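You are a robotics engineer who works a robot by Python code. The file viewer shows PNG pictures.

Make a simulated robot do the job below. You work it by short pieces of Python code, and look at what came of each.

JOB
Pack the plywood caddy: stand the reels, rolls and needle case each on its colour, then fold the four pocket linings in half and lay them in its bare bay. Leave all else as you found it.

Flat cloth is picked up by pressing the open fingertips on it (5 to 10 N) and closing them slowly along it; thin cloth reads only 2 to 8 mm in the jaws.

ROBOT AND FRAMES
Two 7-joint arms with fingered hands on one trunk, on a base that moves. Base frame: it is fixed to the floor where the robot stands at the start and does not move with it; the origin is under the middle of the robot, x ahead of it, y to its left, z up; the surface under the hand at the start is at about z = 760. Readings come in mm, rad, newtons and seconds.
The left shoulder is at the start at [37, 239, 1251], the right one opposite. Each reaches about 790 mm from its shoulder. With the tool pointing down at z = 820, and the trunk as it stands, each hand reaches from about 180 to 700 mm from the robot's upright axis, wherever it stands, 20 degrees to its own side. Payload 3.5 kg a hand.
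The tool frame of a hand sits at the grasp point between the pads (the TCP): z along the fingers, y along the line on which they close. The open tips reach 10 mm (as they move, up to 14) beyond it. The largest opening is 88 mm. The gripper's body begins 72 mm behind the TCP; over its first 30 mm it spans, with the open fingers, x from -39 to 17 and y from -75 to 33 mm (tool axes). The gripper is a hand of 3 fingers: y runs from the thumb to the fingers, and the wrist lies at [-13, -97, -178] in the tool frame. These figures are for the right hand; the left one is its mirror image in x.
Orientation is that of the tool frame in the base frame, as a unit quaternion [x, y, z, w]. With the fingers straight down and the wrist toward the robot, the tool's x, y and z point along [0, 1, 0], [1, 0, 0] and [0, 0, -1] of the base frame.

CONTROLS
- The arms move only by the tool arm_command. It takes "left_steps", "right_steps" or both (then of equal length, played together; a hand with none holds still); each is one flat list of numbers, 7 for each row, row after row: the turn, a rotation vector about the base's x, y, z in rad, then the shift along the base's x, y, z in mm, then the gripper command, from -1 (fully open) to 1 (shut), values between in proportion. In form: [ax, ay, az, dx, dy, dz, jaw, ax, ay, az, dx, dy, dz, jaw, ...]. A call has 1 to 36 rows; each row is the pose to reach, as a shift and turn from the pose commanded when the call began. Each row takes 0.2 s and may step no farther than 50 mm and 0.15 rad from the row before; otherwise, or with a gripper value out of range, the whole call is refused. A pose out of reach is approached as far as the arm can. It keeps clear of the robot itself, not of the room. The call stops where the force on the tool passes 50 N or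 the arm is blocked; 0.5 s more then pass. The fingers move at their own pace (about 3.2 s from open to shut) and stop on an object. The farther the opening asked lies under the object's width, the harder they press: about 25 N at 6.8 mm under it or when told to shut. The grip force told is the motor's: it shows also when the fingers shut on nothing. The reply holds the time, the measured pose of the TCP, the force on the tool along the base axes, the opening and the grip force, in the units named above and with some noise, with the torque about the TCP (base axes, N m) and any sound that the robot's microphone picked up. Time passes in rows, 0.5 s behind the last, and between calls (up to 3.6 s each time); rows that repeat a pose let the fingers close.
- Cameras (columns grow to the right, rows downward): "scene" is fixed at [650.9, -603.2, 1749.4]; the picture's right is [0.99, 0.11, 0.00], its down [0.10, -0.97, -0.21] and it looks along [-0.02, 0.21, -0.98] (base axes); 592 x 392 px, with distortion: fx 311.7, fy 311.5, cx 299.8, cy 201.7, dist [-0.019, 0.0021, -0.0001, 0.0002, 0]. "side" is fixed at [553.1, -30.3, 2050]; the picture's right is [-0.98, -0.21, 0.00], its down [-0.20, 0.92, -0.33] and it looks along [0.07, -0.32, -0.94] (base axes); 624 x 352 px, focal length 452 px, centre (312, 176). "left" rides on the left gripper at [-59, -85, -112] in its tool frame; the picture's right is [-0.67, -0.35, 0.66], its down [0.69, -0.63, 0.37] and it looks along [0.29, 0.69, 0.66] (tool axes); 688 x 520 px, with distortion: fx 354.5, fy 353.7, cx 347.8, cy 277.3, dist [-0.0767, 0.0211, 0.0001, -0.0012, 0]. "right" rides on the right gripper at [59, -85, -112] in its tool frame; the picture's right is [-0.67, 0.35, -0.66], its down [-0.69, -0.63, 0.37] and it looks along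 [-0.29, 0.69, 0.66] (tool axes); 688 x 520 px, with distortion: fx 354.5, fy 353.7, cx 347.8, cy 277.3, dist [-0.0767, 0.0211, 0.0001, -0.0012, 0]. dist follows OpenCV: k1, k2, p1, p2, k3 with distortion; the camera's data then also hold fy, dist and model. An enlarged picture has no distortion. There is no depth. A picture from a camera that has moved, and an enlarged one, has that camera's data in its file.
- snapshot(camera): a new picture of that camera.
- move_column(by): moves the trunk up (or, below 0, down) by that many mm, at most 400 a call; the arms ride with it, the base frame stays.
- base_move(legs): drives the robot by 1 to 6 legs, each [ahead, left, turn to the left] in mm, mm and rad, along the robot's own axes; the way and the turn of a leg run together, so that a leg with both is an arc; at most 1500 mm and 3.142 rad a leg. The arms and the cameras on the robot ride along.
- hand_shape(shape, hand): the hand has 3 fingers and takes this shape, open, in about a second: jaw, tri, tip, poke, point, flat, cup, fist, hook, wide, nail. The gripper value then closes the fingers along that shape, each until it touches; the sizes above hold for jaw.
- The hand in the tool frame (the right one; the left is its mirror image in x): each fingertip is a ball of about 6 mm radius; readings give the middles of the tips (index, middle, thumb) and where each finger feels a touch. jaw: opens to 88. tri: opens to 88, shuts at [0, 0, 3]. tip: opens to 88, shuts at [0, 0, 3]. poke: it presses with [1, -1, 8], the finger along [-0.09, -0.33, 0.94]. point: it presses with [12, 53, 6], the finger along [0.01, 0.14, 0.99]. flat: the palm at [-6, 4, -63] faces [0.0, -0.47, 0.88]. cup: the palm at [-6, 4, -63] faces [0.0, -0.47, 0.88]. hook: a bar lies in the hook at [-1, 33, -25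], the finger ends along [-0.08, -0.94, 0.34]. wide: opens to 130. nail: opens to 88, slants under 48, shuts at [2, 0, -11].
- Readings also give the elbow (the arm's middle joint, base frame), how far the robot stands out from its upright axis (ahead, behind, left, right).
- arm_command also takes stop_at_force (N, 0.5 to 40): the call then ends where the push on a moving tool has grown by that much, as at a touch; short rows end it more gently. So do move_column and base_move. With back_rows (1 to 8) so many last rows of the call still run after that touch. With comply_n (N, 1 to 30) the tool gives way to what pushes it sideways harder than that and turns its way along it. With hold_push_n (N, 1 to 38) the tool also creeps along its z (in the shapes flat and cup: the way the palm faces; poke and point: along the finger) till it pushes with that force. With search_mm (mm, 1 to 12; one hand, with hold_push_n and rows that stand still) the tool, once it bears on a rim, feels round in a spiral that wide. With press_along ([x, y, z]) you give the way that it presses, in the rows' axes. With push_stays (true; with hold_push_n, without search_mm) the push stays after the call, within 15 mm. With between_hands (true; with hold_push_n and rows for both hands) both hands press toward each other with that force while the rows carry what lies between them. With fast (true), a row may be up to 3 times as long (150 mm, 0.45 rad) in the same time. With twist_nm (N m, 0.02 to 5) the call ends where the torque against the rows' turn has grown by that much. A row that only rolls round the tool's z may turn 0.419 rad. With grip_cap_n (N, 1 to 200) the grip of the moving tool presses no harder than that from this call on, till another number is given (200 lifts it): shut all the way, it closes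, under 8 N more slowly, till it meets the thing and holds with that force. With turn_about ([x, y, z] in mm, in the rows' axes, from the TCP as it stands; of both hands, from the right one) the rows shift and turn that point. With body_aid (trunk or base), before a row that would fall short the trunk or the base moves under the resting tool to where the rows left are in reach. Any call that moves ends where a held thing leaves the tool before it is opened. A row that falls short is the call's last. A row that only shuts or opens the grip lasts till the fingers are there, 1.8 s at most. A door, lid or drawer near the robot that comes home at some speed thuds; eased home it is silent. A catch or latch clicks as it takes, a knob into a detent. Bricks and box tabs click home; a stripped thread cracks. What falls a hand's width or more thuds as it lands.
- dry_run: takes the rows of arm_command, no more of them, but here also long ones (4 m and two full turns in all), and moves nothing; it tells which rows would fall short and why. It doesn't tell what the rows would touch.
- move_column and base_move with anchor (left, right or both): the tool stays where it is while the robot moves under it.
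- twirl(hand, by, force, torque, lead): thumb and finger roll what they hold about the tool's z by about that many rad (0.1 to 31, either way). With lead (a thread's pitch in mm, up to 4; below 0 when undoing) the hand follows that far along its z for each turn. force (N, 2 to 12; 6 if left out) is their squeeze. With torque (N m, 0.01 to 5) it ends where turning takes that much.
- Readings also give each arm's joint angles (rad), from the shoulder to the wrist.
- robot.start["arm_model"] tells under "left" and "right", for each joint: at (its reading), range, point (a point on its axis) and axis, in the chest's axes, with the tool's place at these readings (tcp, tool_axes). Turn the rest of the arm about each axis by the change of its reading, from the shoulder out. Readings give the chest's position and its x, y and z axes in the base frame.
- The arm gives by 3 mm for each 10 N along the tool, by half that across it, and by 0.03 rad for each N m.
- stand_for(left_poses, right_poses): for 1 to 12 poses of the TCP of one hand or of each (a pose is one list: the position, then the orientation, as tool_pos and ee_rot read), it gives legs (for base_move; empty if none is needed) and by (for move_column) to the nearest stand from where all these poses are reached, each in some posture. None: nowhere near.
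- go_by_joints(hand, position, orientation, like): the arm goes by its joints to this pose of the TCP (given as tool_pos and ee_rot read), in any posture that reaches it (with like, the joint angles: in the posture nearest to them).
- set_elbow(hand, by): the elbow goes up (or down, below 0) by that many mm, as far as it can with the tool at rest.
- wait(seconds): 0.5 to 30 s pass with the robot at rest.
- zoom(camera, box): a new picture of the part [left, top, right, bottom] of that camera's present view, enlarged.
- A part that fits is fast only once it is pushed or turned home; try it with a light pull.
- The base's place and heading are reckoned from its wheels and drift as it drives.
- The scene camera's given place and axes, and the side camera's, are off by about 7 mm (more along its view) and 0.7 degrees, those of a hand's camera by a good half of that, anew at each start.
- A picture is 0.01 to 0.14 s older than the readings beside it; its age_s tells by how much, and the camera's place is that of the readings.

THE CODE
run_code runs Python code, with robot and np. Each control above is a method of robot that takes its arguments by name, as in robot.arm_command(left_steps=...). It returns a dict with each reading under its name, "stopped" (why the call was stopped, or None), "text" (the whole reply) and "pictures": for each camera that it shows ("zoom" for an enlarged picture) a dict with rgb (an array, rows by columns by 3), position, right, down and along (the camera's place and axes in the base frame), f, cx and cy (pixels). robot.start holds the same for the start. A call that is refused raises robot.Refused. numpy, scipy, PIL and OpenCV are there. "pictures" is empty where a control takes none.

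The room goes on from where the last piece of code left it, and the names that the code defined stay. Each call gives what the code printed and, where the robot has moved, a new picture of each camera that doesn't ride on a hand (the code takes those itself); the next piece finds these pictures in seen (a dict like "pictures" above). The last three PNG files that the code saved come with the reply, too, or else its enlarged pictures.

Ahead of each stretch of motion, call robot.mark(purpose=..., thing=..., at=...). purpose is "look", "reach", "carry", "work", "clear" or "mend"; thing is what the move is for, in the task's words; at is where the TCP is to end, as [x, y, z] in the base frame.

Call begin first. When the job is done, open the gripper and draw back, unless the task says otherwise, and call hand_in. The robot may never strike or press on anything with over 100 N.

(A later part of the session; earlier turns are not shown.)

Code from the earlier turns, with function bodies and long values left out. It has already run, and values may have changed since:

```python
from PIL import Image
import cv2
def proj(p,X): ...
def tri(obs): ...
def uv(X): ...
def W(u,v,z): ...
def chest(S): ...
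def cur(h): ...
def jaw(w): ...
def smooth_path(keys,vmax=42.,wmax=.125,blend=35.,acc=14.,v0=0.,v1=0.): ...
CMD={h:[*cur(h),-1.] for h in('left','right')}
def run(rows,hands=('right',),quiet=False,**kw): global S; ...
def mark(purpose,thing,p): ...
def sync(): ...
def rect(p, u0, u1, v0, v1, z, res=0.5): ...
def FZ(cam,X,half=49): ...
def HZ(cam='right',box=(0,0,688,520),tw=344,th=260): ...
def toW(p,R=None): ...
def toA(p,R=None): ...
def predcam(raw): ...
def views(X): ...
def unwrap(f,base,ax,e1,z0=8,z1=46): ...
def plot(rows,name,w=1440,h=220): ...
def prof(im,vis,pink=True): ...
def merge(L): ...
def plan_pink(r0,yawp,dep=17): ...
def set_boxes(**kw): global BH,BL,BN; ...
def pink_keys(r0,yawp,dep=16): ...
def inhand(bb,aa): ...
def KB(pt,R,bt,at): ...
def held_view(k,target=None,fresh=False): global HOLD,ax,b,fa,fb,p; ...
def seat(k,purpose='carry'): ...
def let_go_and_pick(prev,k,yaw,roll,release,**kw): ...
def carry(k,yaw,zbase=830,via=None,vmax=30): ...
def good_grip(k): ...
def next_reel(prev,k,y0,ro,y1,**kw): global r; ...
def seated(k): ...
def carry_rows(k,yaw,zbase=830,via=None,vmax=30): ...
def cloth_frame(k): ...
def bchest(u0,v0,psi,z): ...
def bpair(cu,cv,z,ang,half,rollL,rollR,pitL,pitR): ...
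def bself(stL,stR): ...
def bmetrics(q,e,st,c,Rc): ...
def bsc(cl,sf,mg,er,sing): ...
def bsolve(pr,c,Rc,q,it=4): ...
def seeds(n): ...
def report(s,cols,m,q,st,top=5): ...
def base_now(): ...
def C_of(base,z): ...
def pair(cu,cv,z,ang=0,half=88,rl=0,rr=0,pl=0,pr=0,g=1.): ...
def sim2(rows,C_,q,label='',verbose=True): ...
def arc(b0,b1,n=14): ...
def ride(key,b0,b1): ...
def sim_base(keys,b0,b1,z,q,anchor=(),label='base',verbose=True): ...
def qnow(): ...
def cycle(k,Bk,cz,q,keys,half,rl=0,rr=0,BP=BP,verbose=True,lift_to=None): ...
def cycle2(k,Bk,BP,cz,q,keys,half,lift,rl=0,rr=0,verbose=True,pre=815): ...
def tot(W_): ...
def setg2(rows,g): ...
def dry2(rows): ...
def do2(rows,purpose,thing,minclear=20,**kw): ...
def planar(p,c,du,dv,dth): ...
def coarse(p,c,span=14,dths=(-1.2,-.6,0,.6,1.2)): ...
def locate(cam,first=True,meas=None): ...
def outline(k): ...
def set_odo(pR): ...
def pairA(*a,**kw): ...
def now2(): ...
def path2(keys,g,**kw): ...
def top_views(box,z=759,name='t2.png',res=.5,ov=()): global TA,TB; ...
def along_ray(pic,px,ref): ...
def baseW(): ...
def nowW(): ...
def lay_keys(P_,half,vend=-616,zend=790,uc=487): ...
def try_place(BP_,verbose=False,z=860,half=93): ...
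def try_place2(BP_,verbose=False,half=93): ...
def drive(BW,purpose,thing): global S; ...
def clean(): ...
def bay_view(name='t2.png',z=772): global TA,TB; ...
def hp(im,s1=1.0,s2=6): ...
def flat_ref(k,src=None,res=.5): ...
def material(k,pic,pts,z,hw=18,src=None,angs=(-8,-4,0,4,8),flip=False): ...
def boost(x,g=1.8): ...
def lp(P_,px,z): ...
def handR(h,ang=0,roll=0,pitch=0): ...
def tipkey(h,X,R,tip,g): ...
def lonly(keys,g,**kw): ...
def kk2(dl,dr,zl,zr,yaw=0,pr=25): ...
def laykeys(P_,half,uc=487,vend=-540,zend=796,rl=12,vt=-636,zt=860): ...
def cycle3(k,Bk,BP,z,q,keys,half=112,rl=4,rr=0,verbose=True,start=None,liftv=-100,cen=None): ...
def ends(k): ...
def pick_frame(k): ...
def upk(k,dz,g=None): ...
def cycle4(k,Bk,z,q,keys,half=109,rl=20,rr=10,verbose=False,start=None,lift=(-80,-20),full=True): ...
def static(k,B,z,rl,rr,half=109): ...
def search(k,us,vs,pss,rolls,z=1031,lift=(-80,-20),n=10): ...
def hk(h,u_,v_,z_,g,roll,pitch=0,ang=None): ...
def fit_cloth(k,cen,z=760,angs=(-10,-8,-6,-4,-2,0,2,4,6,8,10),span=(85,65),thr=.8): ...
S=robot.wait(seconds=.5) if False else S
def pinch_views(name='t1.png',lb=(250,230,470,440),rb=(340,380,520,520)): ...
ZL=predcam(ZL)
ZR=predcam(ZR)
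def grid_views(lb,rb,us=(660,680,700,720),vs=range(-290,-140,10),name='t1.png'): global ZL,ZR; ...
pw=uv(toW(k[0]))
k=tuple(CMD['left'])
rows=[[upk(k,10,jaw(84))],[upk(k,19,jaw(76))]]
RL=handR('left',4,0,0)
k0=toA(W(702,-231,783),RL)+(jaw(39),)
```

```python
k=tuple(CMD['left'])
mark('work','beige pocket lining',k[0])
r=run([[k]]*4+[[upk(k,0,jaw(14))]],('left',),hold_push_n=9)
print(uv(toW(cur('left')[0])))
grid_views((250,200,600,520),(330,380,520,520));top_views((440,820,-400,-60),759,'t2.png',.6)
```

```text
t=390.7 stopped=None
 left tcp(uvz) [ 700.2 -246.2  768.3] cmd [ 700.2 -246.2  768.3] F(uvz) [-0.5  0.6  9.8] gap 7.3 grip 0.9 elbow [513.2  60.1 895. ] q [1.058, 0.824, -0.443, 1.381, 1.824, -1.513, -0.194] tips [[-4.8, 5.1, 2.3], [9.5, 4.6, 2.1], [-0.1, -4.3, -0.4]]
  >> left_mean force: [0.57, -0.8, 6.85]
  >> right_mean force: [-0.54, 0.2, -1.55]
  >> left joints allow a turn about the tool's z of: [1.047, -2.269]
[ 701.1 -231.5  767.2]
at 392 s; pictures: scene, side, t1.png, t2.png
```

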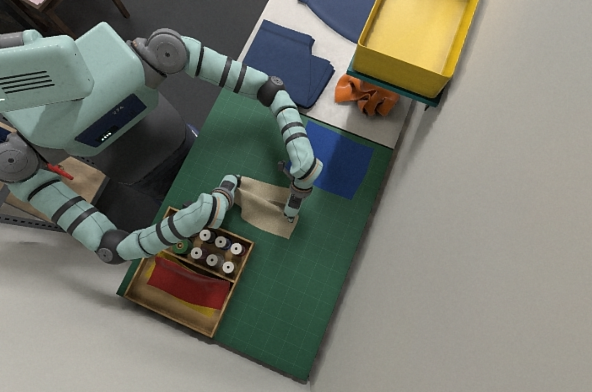

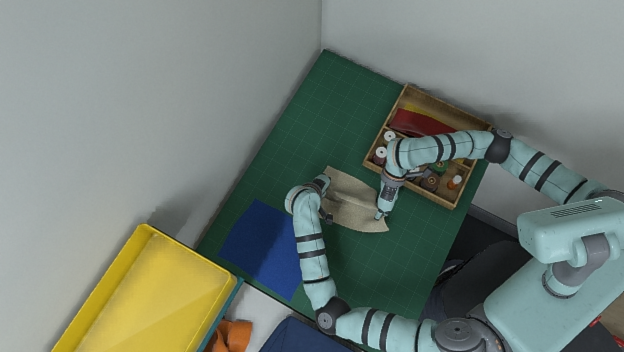

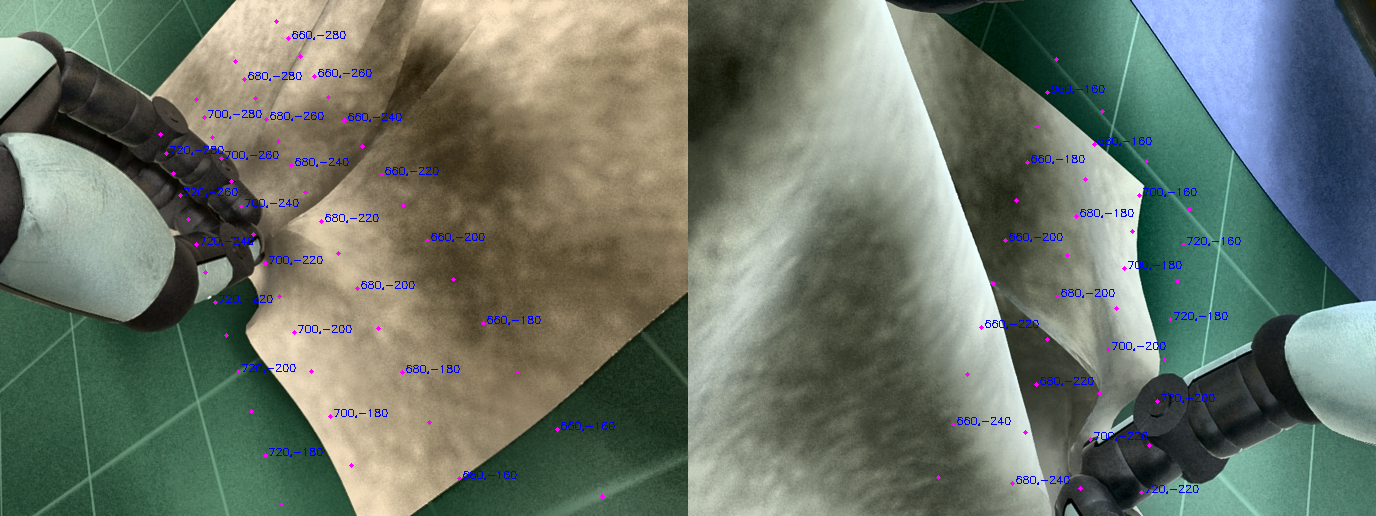

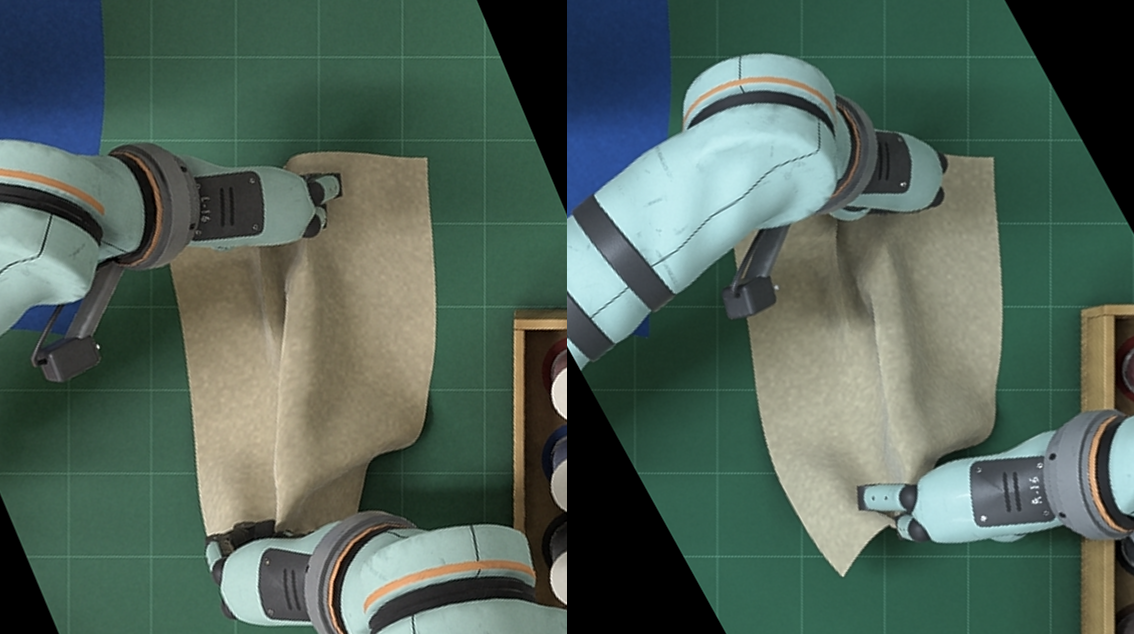

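```python
grid_views((320,290,440,400),(380,450,480,520),us=())
top_views((660,750,-290,-170),759,'t2.png',.2)
print([l for l in robot.snapshot(camera='left')['text'].split('\n') if 'left' in l])
```

```text
[]
at 393 s; pictures: t1.png, t2.png
```

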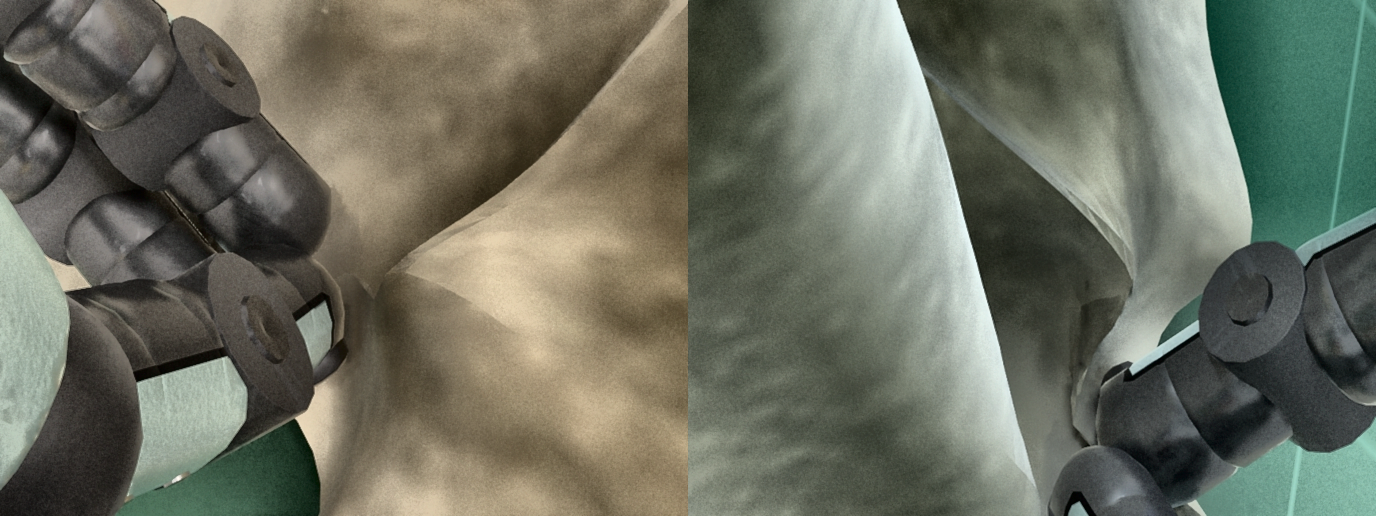

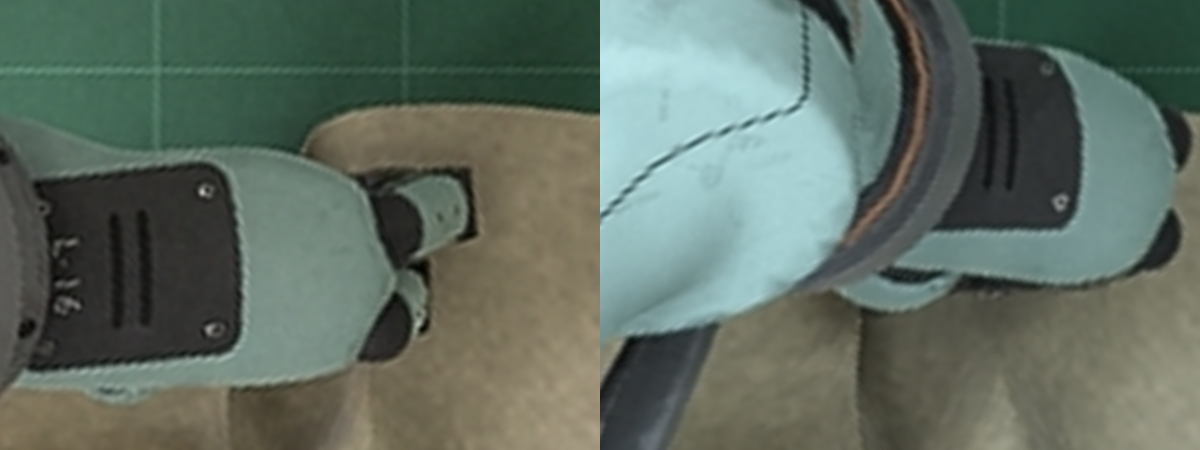

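```python
k=tuple(CMD['left'])
rows=[[upk(k,10,jaw(14))],[upk(k,22,jaw(24))],[upk(k,28,jaw(44))],[upk(k,28,jaw(44))]]
mark('mend','beige pocket lining',rows[-1][0][0])
r=run(rows,('left',));sync()
print(uv(toW(cur('left')[0])))
grid_views((250,150,650,520),(300,360,520,520));top_views((440,820,-400,-60),759,'t2.png',.6)
```

```text
t=394.6 stopped=None
 left tcp(uvz) [ 701.3 -246.   792.3] cmd [ 700.2 -246.2  796.3] F(uvz) [ 1.3  0.1 -1.3] gap 42.3 grip 0.0 elbow [518.7  62.8 908. ] q [1.094, 0.855, -0.447, 1.408, 1.864, -1.552, -0.138] tips [[-5.2, 27.5, 2.8], [9.1, 27.5, 3.9], [0.1, -29.0, 1.8]]
  >> left joints allow a turn about the tool's z of: [1.222, -2.094]
[ 702.2 -231.3  791.2]
at 396 s; pictures: scene, side, t1.png, t2.png
```

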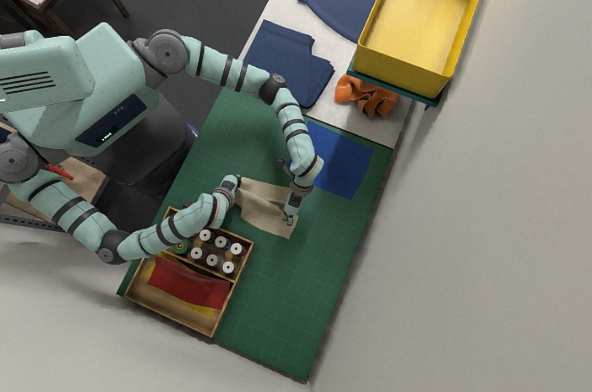

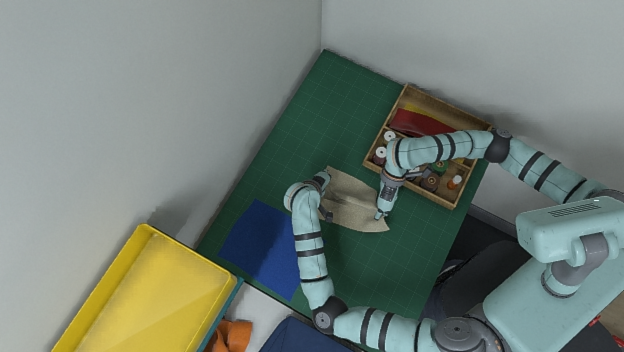

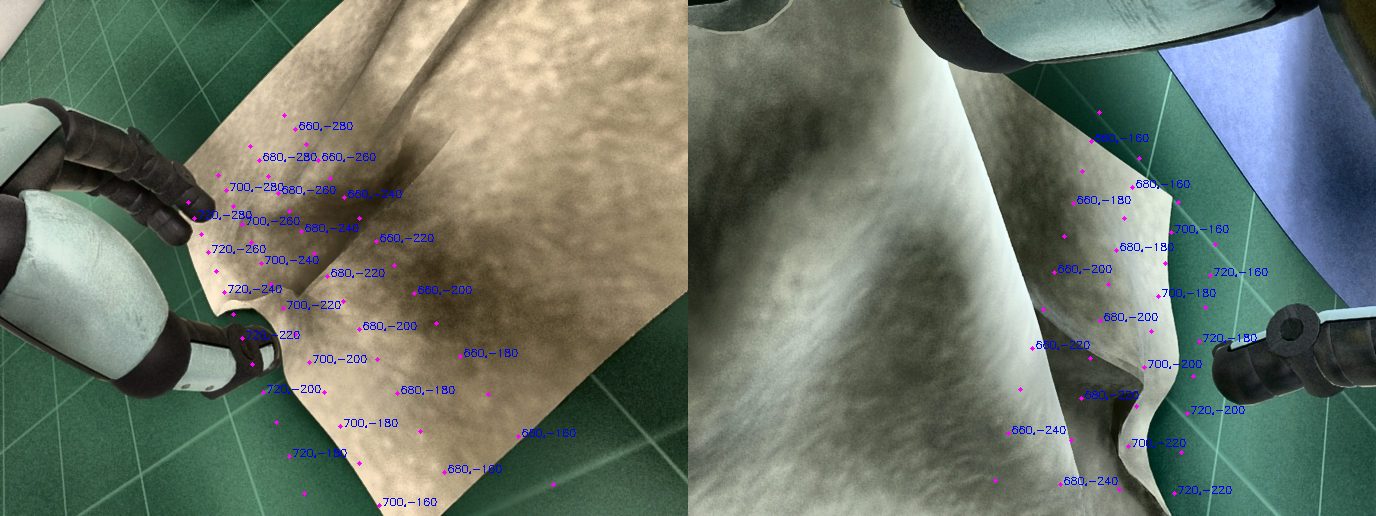

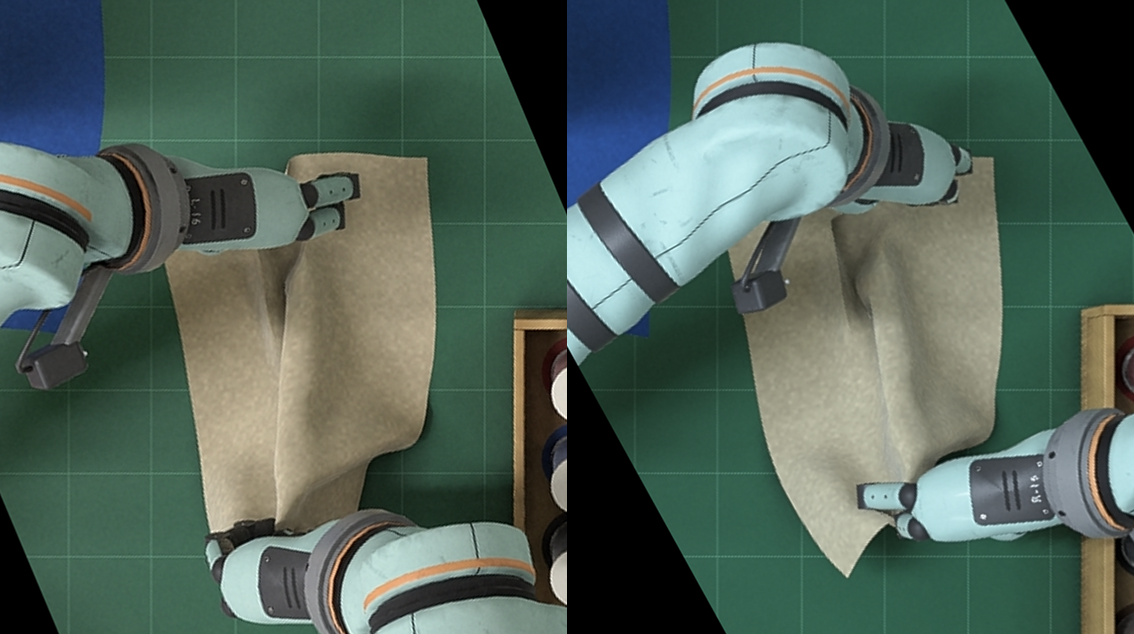

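```python
PL=predcam(HZ('left'));PS=FZ('scene',W(640,-240,759),85)
for nm,P_,pts in (('left',PL,[(u_,v_) for u_ in (600,630,660,680) for v_ in (-180,-195)]+[(700,-262),(700,-280),(690,-295)]),('scene',PS,[(u_,v_) for u_ in (590,620,650) for v_ in (-185,-200,-275,-290,-305)]+[(690,-290),(690,-300)])):
    for x in material('beige',P_,pts,760,hw=14,angs=(-24,-20,-16,-12,-8,-4,0,4,8,12,16,20,24)): print(nm,x)
im,us,vs=rect(PL,560,760,-330,-110,759,.35);im=im.copy()
for u_ in range(560,761,20): cv2.putText(im,'-'+str(u_),(0,int((760-u_)/.35)+4),0,.35,(255,255,0))
for v_ in range(-320,-110,20): cv2.line(im,(int((-110-v_)/.35),0),(int((-110-v_)/.35),8),(255,255,0),1);cv2.putText(im,str(v_),(int((-110-v_)/.35)-14,20),0,.35,(255,255,0))
im2=rect(PS,560,760,-330,-110,759,.35)[0]
Image.fromarray(np.hstack([im,im2])).save('t1.png')
```

```text
left (600, -180, 0.45, -18.0, -49.0, -8.0)
left (600, -195, 0.66, -115.5, -87.5, 24.0)
left (630, -180, 0.81, -107.0, -83.5, 24.0)
left (630, -195, 0.87, 44.5, 66.0, -16.0)
left (660, -180, 0.74, 78.5, 74.5, -8.0)
left (660, -195, 0.69, 75.0, 60.0, -8.0)
left (680, -180, 0.77, 99.0, 72.5, -8.0)
left (680, -195, 0.79, 95.5, 58.0, -4.0)
left (700, -262, 0.65, 64.0, -94.0, 16.0)
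left (700, -280, 0.79, 120.0, 42.5, 4.0)
left (690, -295, 0.82, 86.0, -81.5, 0.0)
scene (590, -185, 0.92, 10.5, 85.0, -12.0)
scene (590, -200, 0.94, 7.0, 70.5, -12.0)
scene (590, -275, 0.69, -13.5, -59.5, 0.0)
scene (590, -290, 0.83, -12.5, -75.5, 0.0)
scene (590, -305, 0.91, -12.5, -91.5, 4.0)
scene (620, -185, 0.84, 40.0, 78.0, -12.0)
scene (620, -200, 0.88, 36.5, 63.5, -12.0)
scene (620, -275, 0.81, 16.5, -59.5, 0.0)
scene (620, -290, 0.86, 17.0, -75.0, 4.0)
scene (620, -305, 0.92, 17.5, -90.0, 4.0)
scene (650, -185, 0.79, 70.0, 71.5, -12.0)
scene (650, -200, 0.76, 66.0, 56.5, -16.0)
scene (650, -275, 0.92, 46.5, -58.5, 4.0)
scene (650, -290, 0.91, 47.0, -73.5, 4.0)
scene (650, -305, 0.89, 47.5, -88.5, 4.0)
scene (690, -290, 0.88, 87.5, -72.0, 0.0)
scene (690, -300, 0.86, 87.5, -82.5, 0.0)
at 400 s; pictures: t1.png
```

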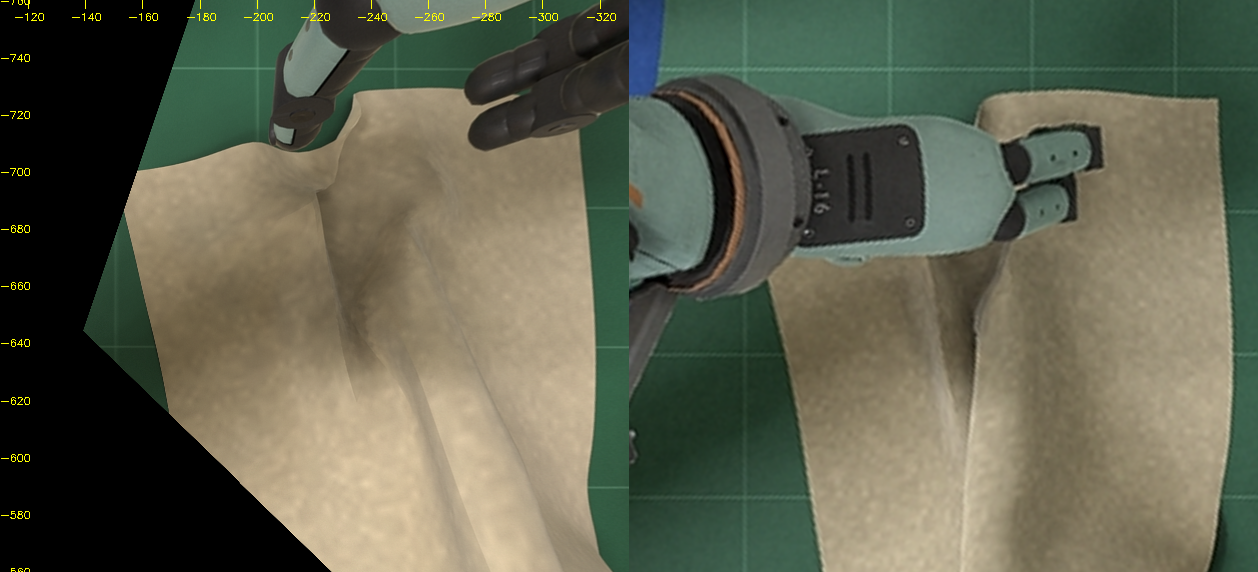

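```python
kw_=nowW();print([uv(k_[0]) for k_ in kw_])
kR=tuple(CMD['right']);kL=tuple(CMD['left'])
keyR=toA(W(452,-256,836),handR('right',5,0,0))+(1.,)
keyL=toA(W(640,-240,797),handR('left',4,0,0))+(jaw(50),)
rows=smooth_path([now2(),[keyL,keyR]],vmax=12)
print(len(rows))
q,w=sim2(rows,chest(S),qnow(),'drag')
r=do2(rows,'mend','beige pocket lining')
grid_views((250,150,650,520),(300,360,520,520),us=(600,620,640,660));top_views((380,760,-400,-60),759,'t2.png',.6)
```

```text
[array([ 702.2, -231.3,  791.2]), array([ 518.2, -251.1,  838.2])]
6
drag     n 6 cl 39 self 94 mg 0.72 er 0.0 sg 0.96 v 0.07 L [1.02, 0.91, -0.48, 1.7, 1.8, -1.52, 0.08] [513.  87. 899.] R [1.4, 0.43, -0.85, 1.74, 2.1, -1.72, -0.1] [ 293. -566.  919.]
mend     n 6 cl 39 self 94 mg 0.72 er 0.0 sg 0.96 v 0.07 L [1.02, 0.91, -0.48, 1.7, 1.8, -1.52, 0.08] [513.  87. 899.] R [1.4, 0.43, -0.85, 1.74, 2.1, -1.72, -0.1] [ 293. -566.  919.]
t=401.3 stopped=None
 left tcp(uvz) [ 638.5 -252.7  797.3] cmd [ 638.9 -253.2  798.1] F(uvz) [ 0.1 -0.3 -0.8] gap 48.6 grip 0.1 elbow [509.   88.1 902. ] q [1.014, 0.916, -0.476, 1.703, 1.812, -1.517, 0.079] tips [[-4.9, 30.2, 3.1], [8.8, 30.0, 2.5], [0.9, -30.6, 3.2]]
 right tcp(uvz) [ 449.8 -264.6  836.5] cmd [ 450.6 -264.6  837.1] F(uvz) [ 2.4 -0.6 -0.2] gap 4.2 grip 25.3 elbow [ 290.  -566.8  923. ] q [1.417, 0.424, -0.86, 1.74, 2.1, -1.709, -0.093] tips [[4.5, 2.0, 2.2], [-8.9, 16.5, 3.6], [-2.3, 9.5, -3.0]]
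  >> left joints allow a turn about the tool's z of: [1.571, -1.92]
  >> right joints allow a turn about the tool's z of: [2.269, -1.047]
at 402 s; pictures: scene, side, t1.png, t2.png
```

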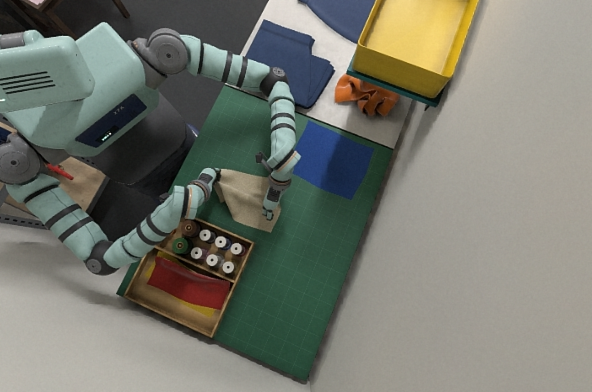

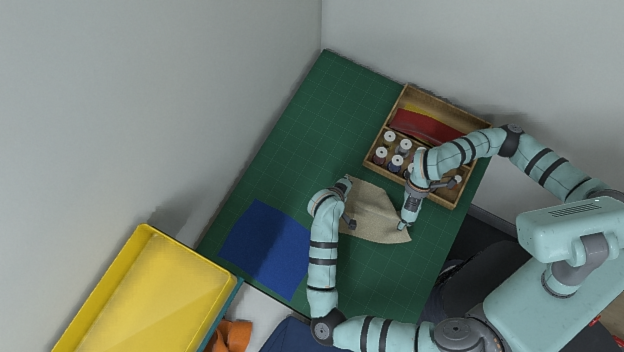

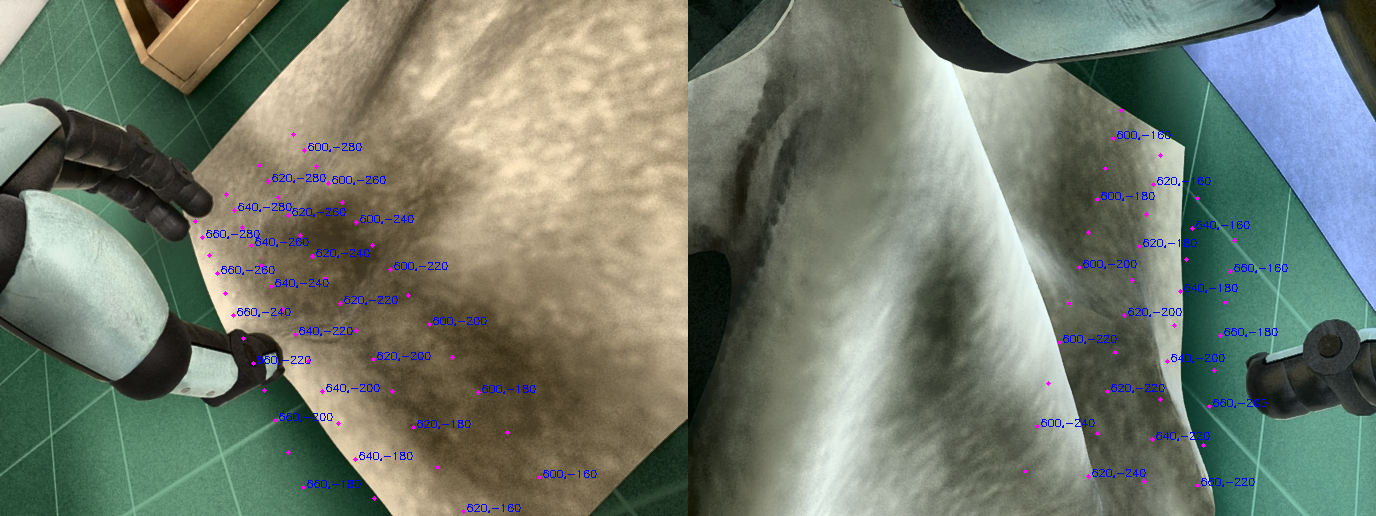

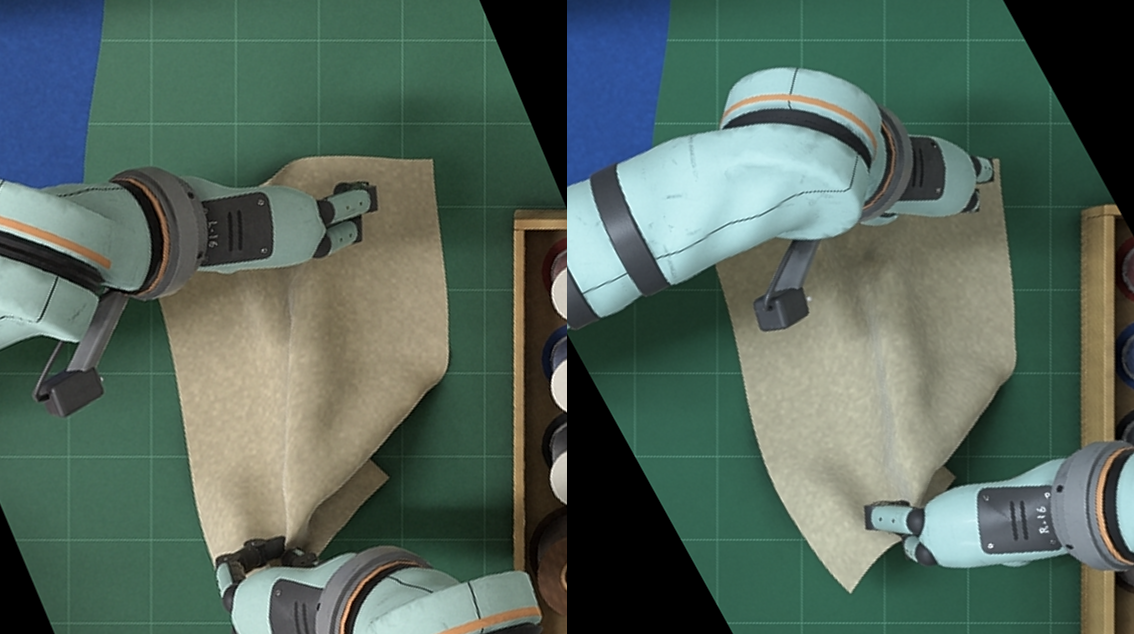

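```python
PR=predcam(HZ('right'));SD=FZ('side',W(450,-250,800),50);SC=FZ('scene',W(450,-250,800),45)
print(PR['rgb'].shape,SD['rgb'].shape,SC['rgb'].shape)
Image.fromarray(cv2.resize(PR['rgb'],(1200,int(1200*520/688)))).save('t0.png')
Image.fromarray(np.hstack([cv2.resize(SD['rgb'],(624,352)),cv2.resize(SC['rgb'],(532,352))])).save('t1.png')
ref,xs,ys=flat_ref('beige');Image.fromarray(ref).save('t2.png')
```

```text
(1034, 1373, 3) (352, 624, 3) (393, 592, 3)
at 409 s; pictures: t0.png, t1.png, t2.png
```

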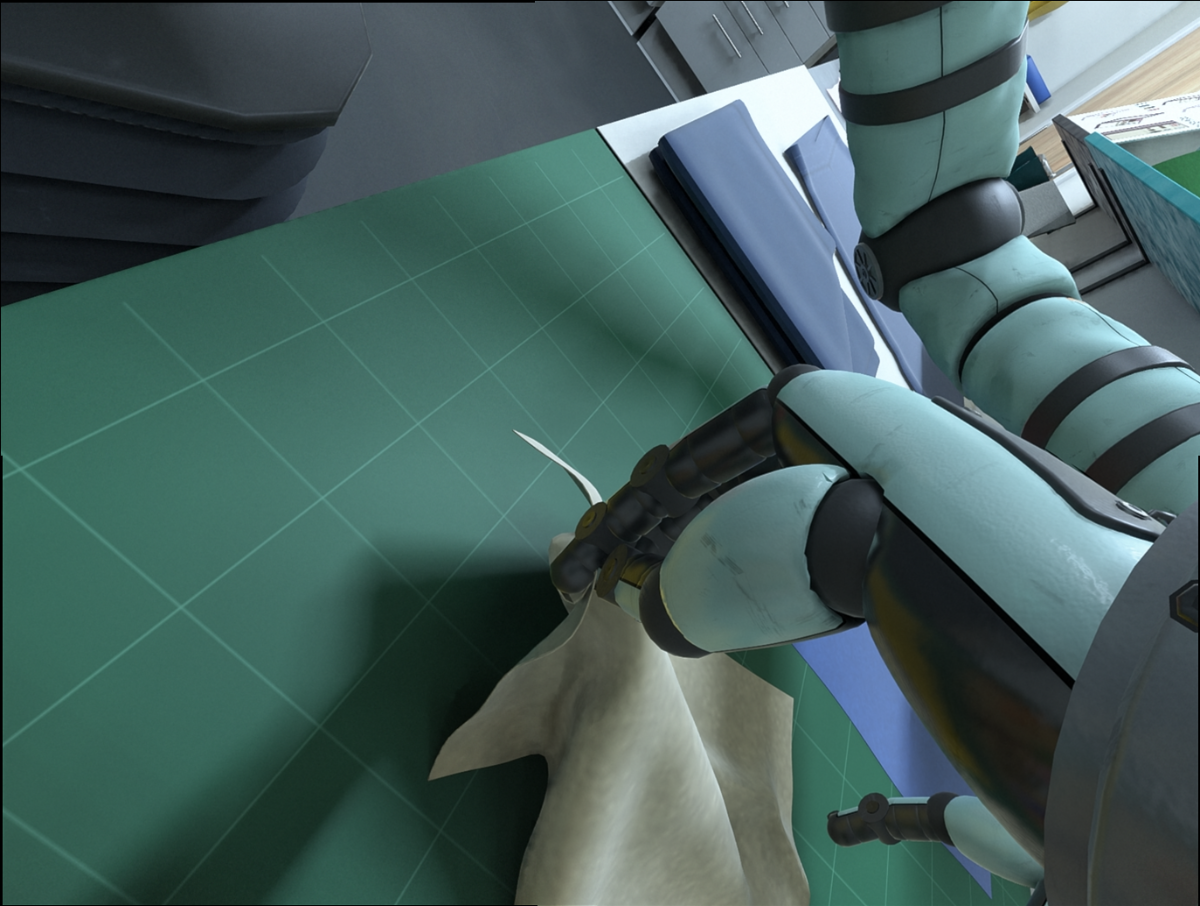

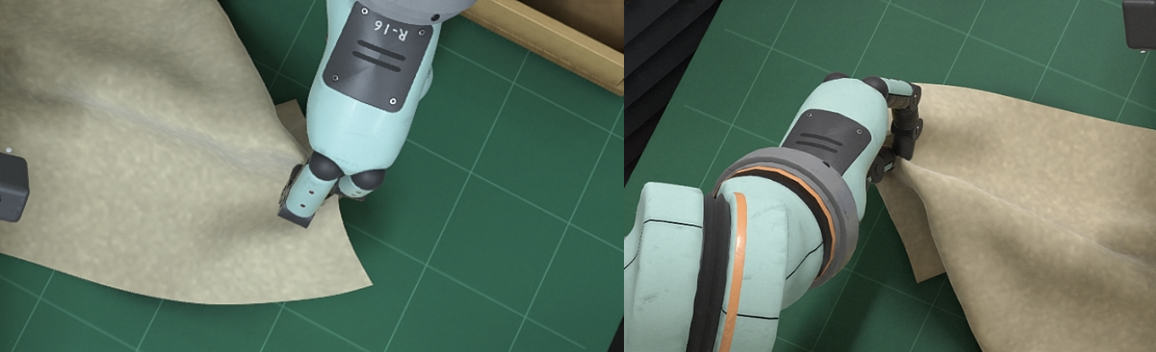

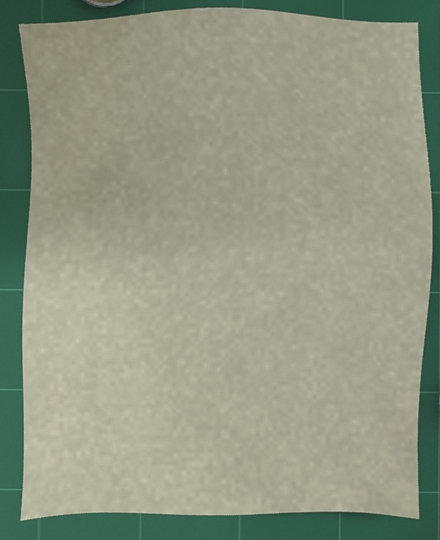

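```python
s_=1373/1200
A_,e=tri([(PR,[514*s_,430*s_]),(SD,[373,285])]);print(uv(A_),e)
B_,e=tri([(PR,[429*s_,779*s_]),(SC,[294*592/532,283*393/352])]);print(uv(B_),e)
pw,Rw=toW(*cur('right'));tips=[pw+Rw@np.array(t) for t in S['right_fingertips']];print([uv(t) for t in tips])
for t in tips: print(np.linalg.norm(A_-t).round(1),np.linalg.norm(B_-t).round(1))
Image.fromarray(robot.zoom(camera='right',box=[230,230,420,460])['pictures']['zoom']['rgb']).save('t1.png')
zl=robot.zoom(camera='left',box=[480,0,688,160])['pictures']['zoom']['rgb'];Image.fromarray(zl).save('t2.png')
PS=FZ('scene',W(570,-240,759),85)
for x in material('beige',PS,[(u_,v_) for u_ in (480,510,540,570) for v_ in (-195,-215,-270,-290,-305)]+[(620,-295),(640,-300)],760,hw=14,angs=(-24,-20,-16,-12,-8,-4,0,4,8,12,16,20,24)): 
    if x[2]>.75: print(x)
```

```text
[ 409.7 -215.1  811.4] [0.8614961718318447, 0.8614961718317775]
[ 474.  -292.6  758.8] [0.24202014677745104, 0.24202014677751285]
[array([ 446.6, -254.5,  833.2]), array([ 458.7, -238.9,  831.8]), array([ 452.7, -246.4,  838.4])]
58.2 88.0
58.2 92.0
59.7 94.5
(480, -215, 0.82, -40.5, 56.0, -4.0)
(510, -195, 0.92, -6.5, 73.0, -12.0)
(510, -215, 0.78, -11.5, 52.0, -8.0)
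(510, -270, 0.8, -29.0, -43.0, -4.0)
(510, -290, 0.81, -19.5, -95.5, 24.0)
(540, -195, 0.91, 22.0, 66.0, -12.0)
(540, -215, 0.77, 16.5, 45.5, -12.0)
(540, -270, 0.82, 0.5, -44.5, 0.0)
(540, -290, 0.89, -0.5, -66.0, -4.0)
(570, -195, 0.93, 51.0, 58.5, -16.0)
(570, -270, 0.83, 29.5, -46.0, -4.0)
(570, -290, 0.88, 29.0, -67.0, 0.0)
(570, -305, 0.89, 29.0, -82.0, 0.0)
(640, -300, 0.87, 98.5, -78.0, -4.0)
at 413 s; pictures: t1.png, t2.png
```

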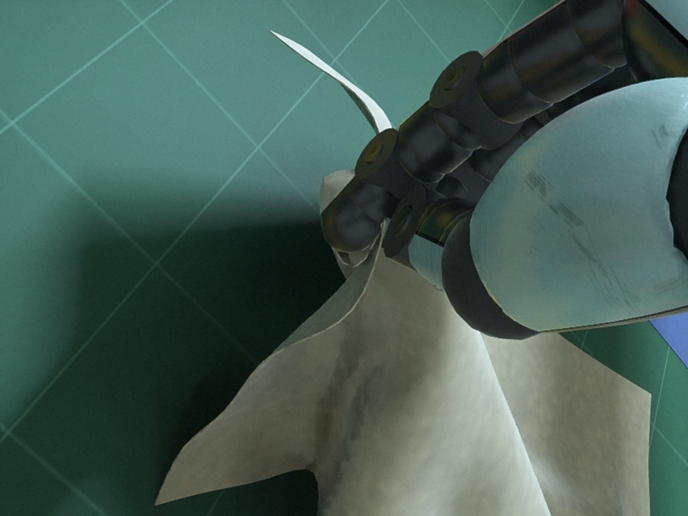

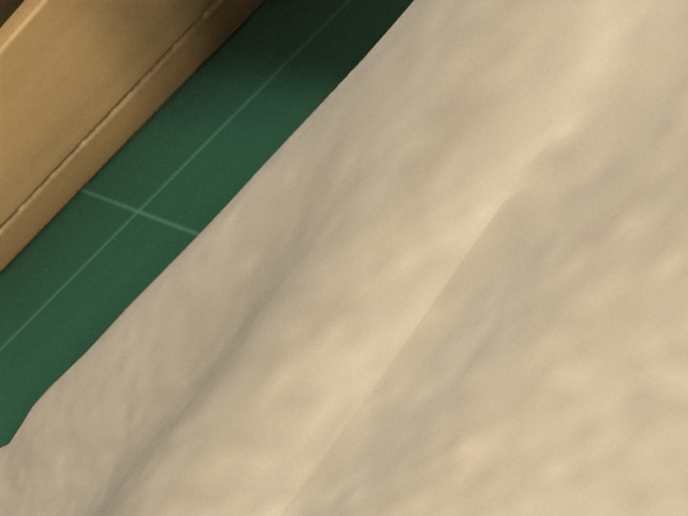

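```python
def side_close(h,cw,yaw,z,w0,w1,static,dw=4.):
    # close from opening w0 to w1 while one side stays where it is; static=+1: the +v side stays, -1: the -v side
    a=np.radians(yaw);n=np.array([-np.sin(a),np.cos(a)]);R=handR(h,yaw,0,0);N=int(np.ceil((w0-w1)/dw));rows=[]
    for w in np.linspace(w0,w1,N+1)[1:]:
        c=np.array(cw)+static*n*(w0-w)/2;rows.append([toA(W(c[0],c[1],z),R)+(jaw(w),)])
    return rows
RL=handR('left',18,0,0)
keyR=toA(W(462,-254,823),handR('right',5,0,0))+(1.,)
kA=toA(W(636,-234,783),RL)+(jaw(46),);kB=toA(W(636,-233,770.5),RL)+(jaw(46),)
rows=smooth_path([now2(),[kA,keyR],[kB,keyR]],vmax=9)
r=do2(rows,'reach','beige pocket lining')
grid_views((250,150,650,520),(300,360,520,520),us=(600,620,640,660))
```

```text
reach    n 4 cl 21 self 61 mg 0.70 er 0.0 sg 0.94 v 0.11 L [0.93, 0.92, -0.5, 1.81, 1.56, -1.42, 0.34] [500. 104. 885.] R [1.39, 0.4, -0.86, 1.68, 2.08, -1.71, -0.15] [ 294. -560.  914.]
t=418.2 stopped=None
 left tcp(uvz) [ 634.8 -245.9  771. ] cmd [ 635.1 -246.1  771.6] F(uvz) [-0.5 -0.2 -0.5] gap 45.8 grip 0.1 elbow [495.7 105.  889. ] q [0.925, 0.934, -0.496, 1.813, 1.566, -1.415, 0.349] tips [[-4.3, 28.7, 3.2], [8.6, 29.3, 3.2], [-0.2, -29.9, 3.5]]
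 right tcp(uvz) [ 460.2 -262.9  823.6] cmd [ 460.6 -262.8  824.1] F(uvz) [-0.1 -0.  -0.1] gap 4.2 grip 25.1 elbow [ 291.2 -560.2  915. ] q [1.4, 0.398, -0.866, 1.688, 2.073, -1.702, -0.141] tips [[4.5, 2.0, 2.2], [-8.9, 16.5, 3.6], [-2.3, 9.5, -3.0]]
  >> left joints allow a turn about the tool's z of: [1.92, -1.571]
  >> right joints allow a turn about the tool's z of: [2.269, -1.047]
at 418 s; pictures: scene, side, t1.png
```

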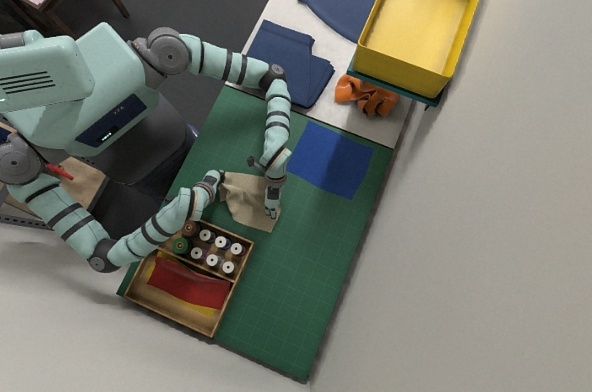

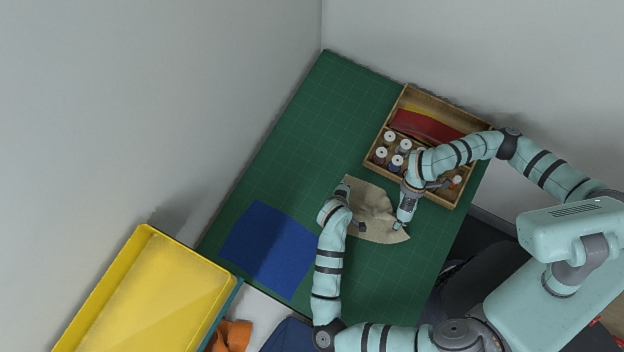

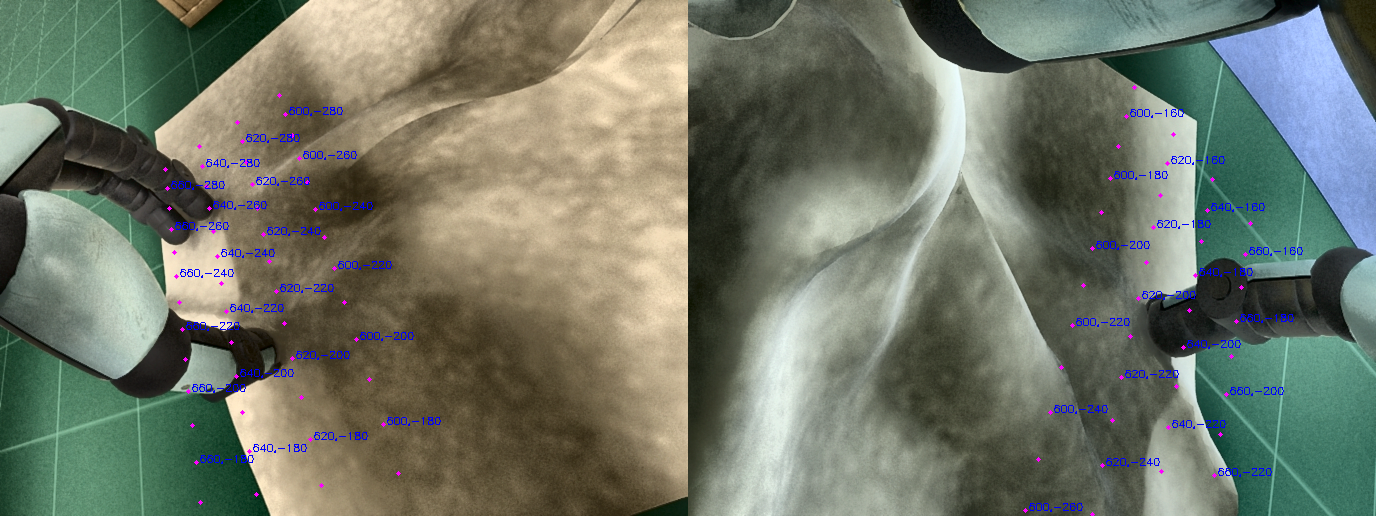

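```python
k=tuple(CMD['left'])
rows=[[k]]*4+side_close('left',(636,-233),18,770.5,46,18,-1)
rows+=[rows[-1]]
mark('work','beige pocket lining',rows[-1][0][0])
r=run(rows,('left',),hold_push_n=10)
print(uv(toW(cur('left')[0])))
grid_views((270,230,500,440),(380,400,520,520),us=(620,640,660));top_views((380,760,-400,-60),759,'t2.png',.6)
```

```text
t=421.4 stopped=None
 left tcp(uvz) [ 638.4 -260.1  770. ] cmd [ 638.4 -260.1  770. ] F(uvz) [-0.8  0.7 14.7] gap 15.0 grip 0.1 elbow [500.   90.6 887. ] q [0.958, 0.894, -0.518, 1.766, 1.545, -1.412, 0.344] tips [[-4.9, 13.1, 3.1], [8.3, 13.6, 3.2], [0.3, -12.0, 2.2]]
  >> left joints allow a turn about the tool's z of: [2.094, -1.396]
[ 639.7 -247.   768.9]
at 422 s; pictures: scene, side, t1.png, t2.png
```

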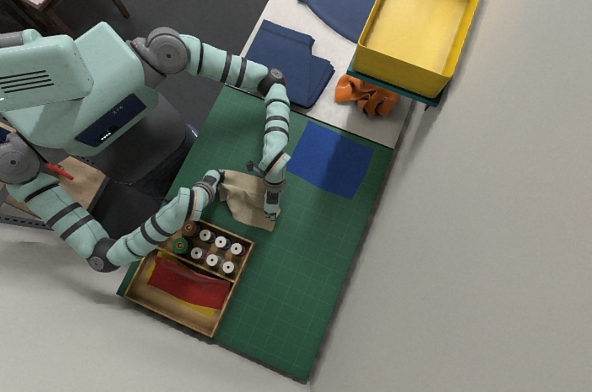

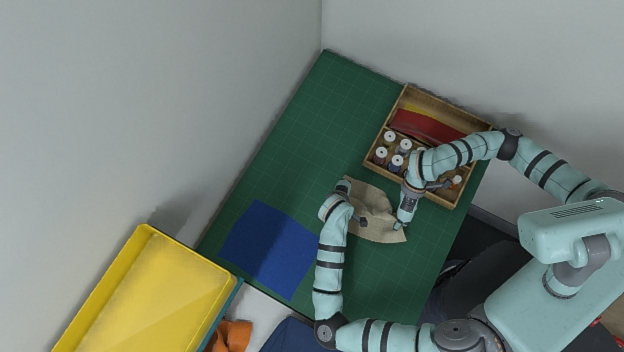

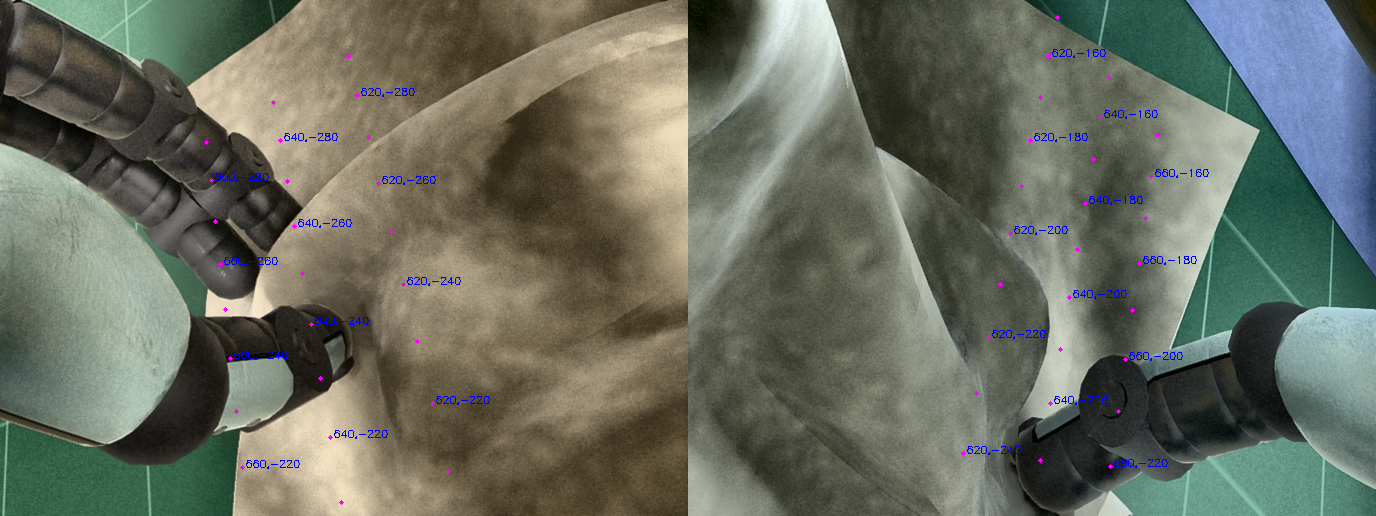

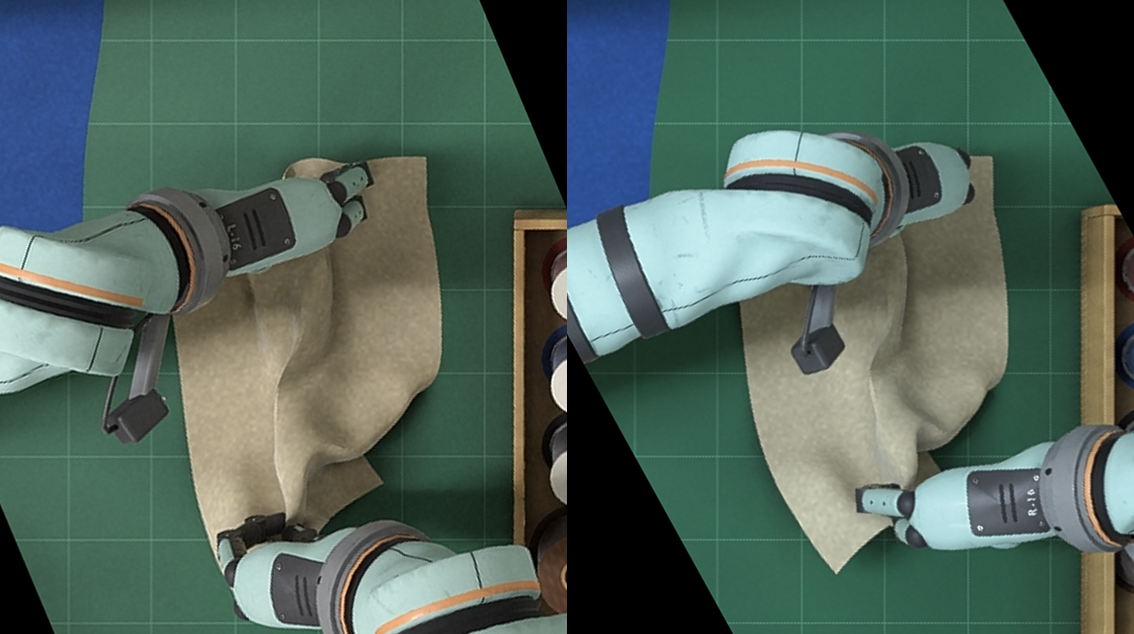

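```python
PL=predcam(HZ('left'));PR=predcam(HZ('right'))
Image.fromarray(cv2.resize(PL['rgb'],(1200,int(1200*520/688)))).save('t0.png')
ims=[]
for P_ in (PL,PR):
    im,us,vs=rect(P_,560,700,-340,-120,759,.35);im=im.copy()
    for u_ in range(560,701,20): cv2.putText(im,'-'+str(u_),(0,int((700-u_)/.35)+4),0,.35,(255,255,0))
    for v_ in range(-320,-120,20): cv2.line(im,(int((-120-v_)/.35),0),(int((-120-v_)/.35),8),(255,255,0),1);cv2.putText(im,str(v_),(int((-120-v_)/.35)-14,20),0,.35,(255,255,0))
    ims.append(im)
Image.fromarray(np.hstack(ims)).save('t1.png')
top_views((580,700,-330,-150),759,'t2.png',.3)
```

```text
at 431 s; pictures: t0.png, t1.png, t2.png
```

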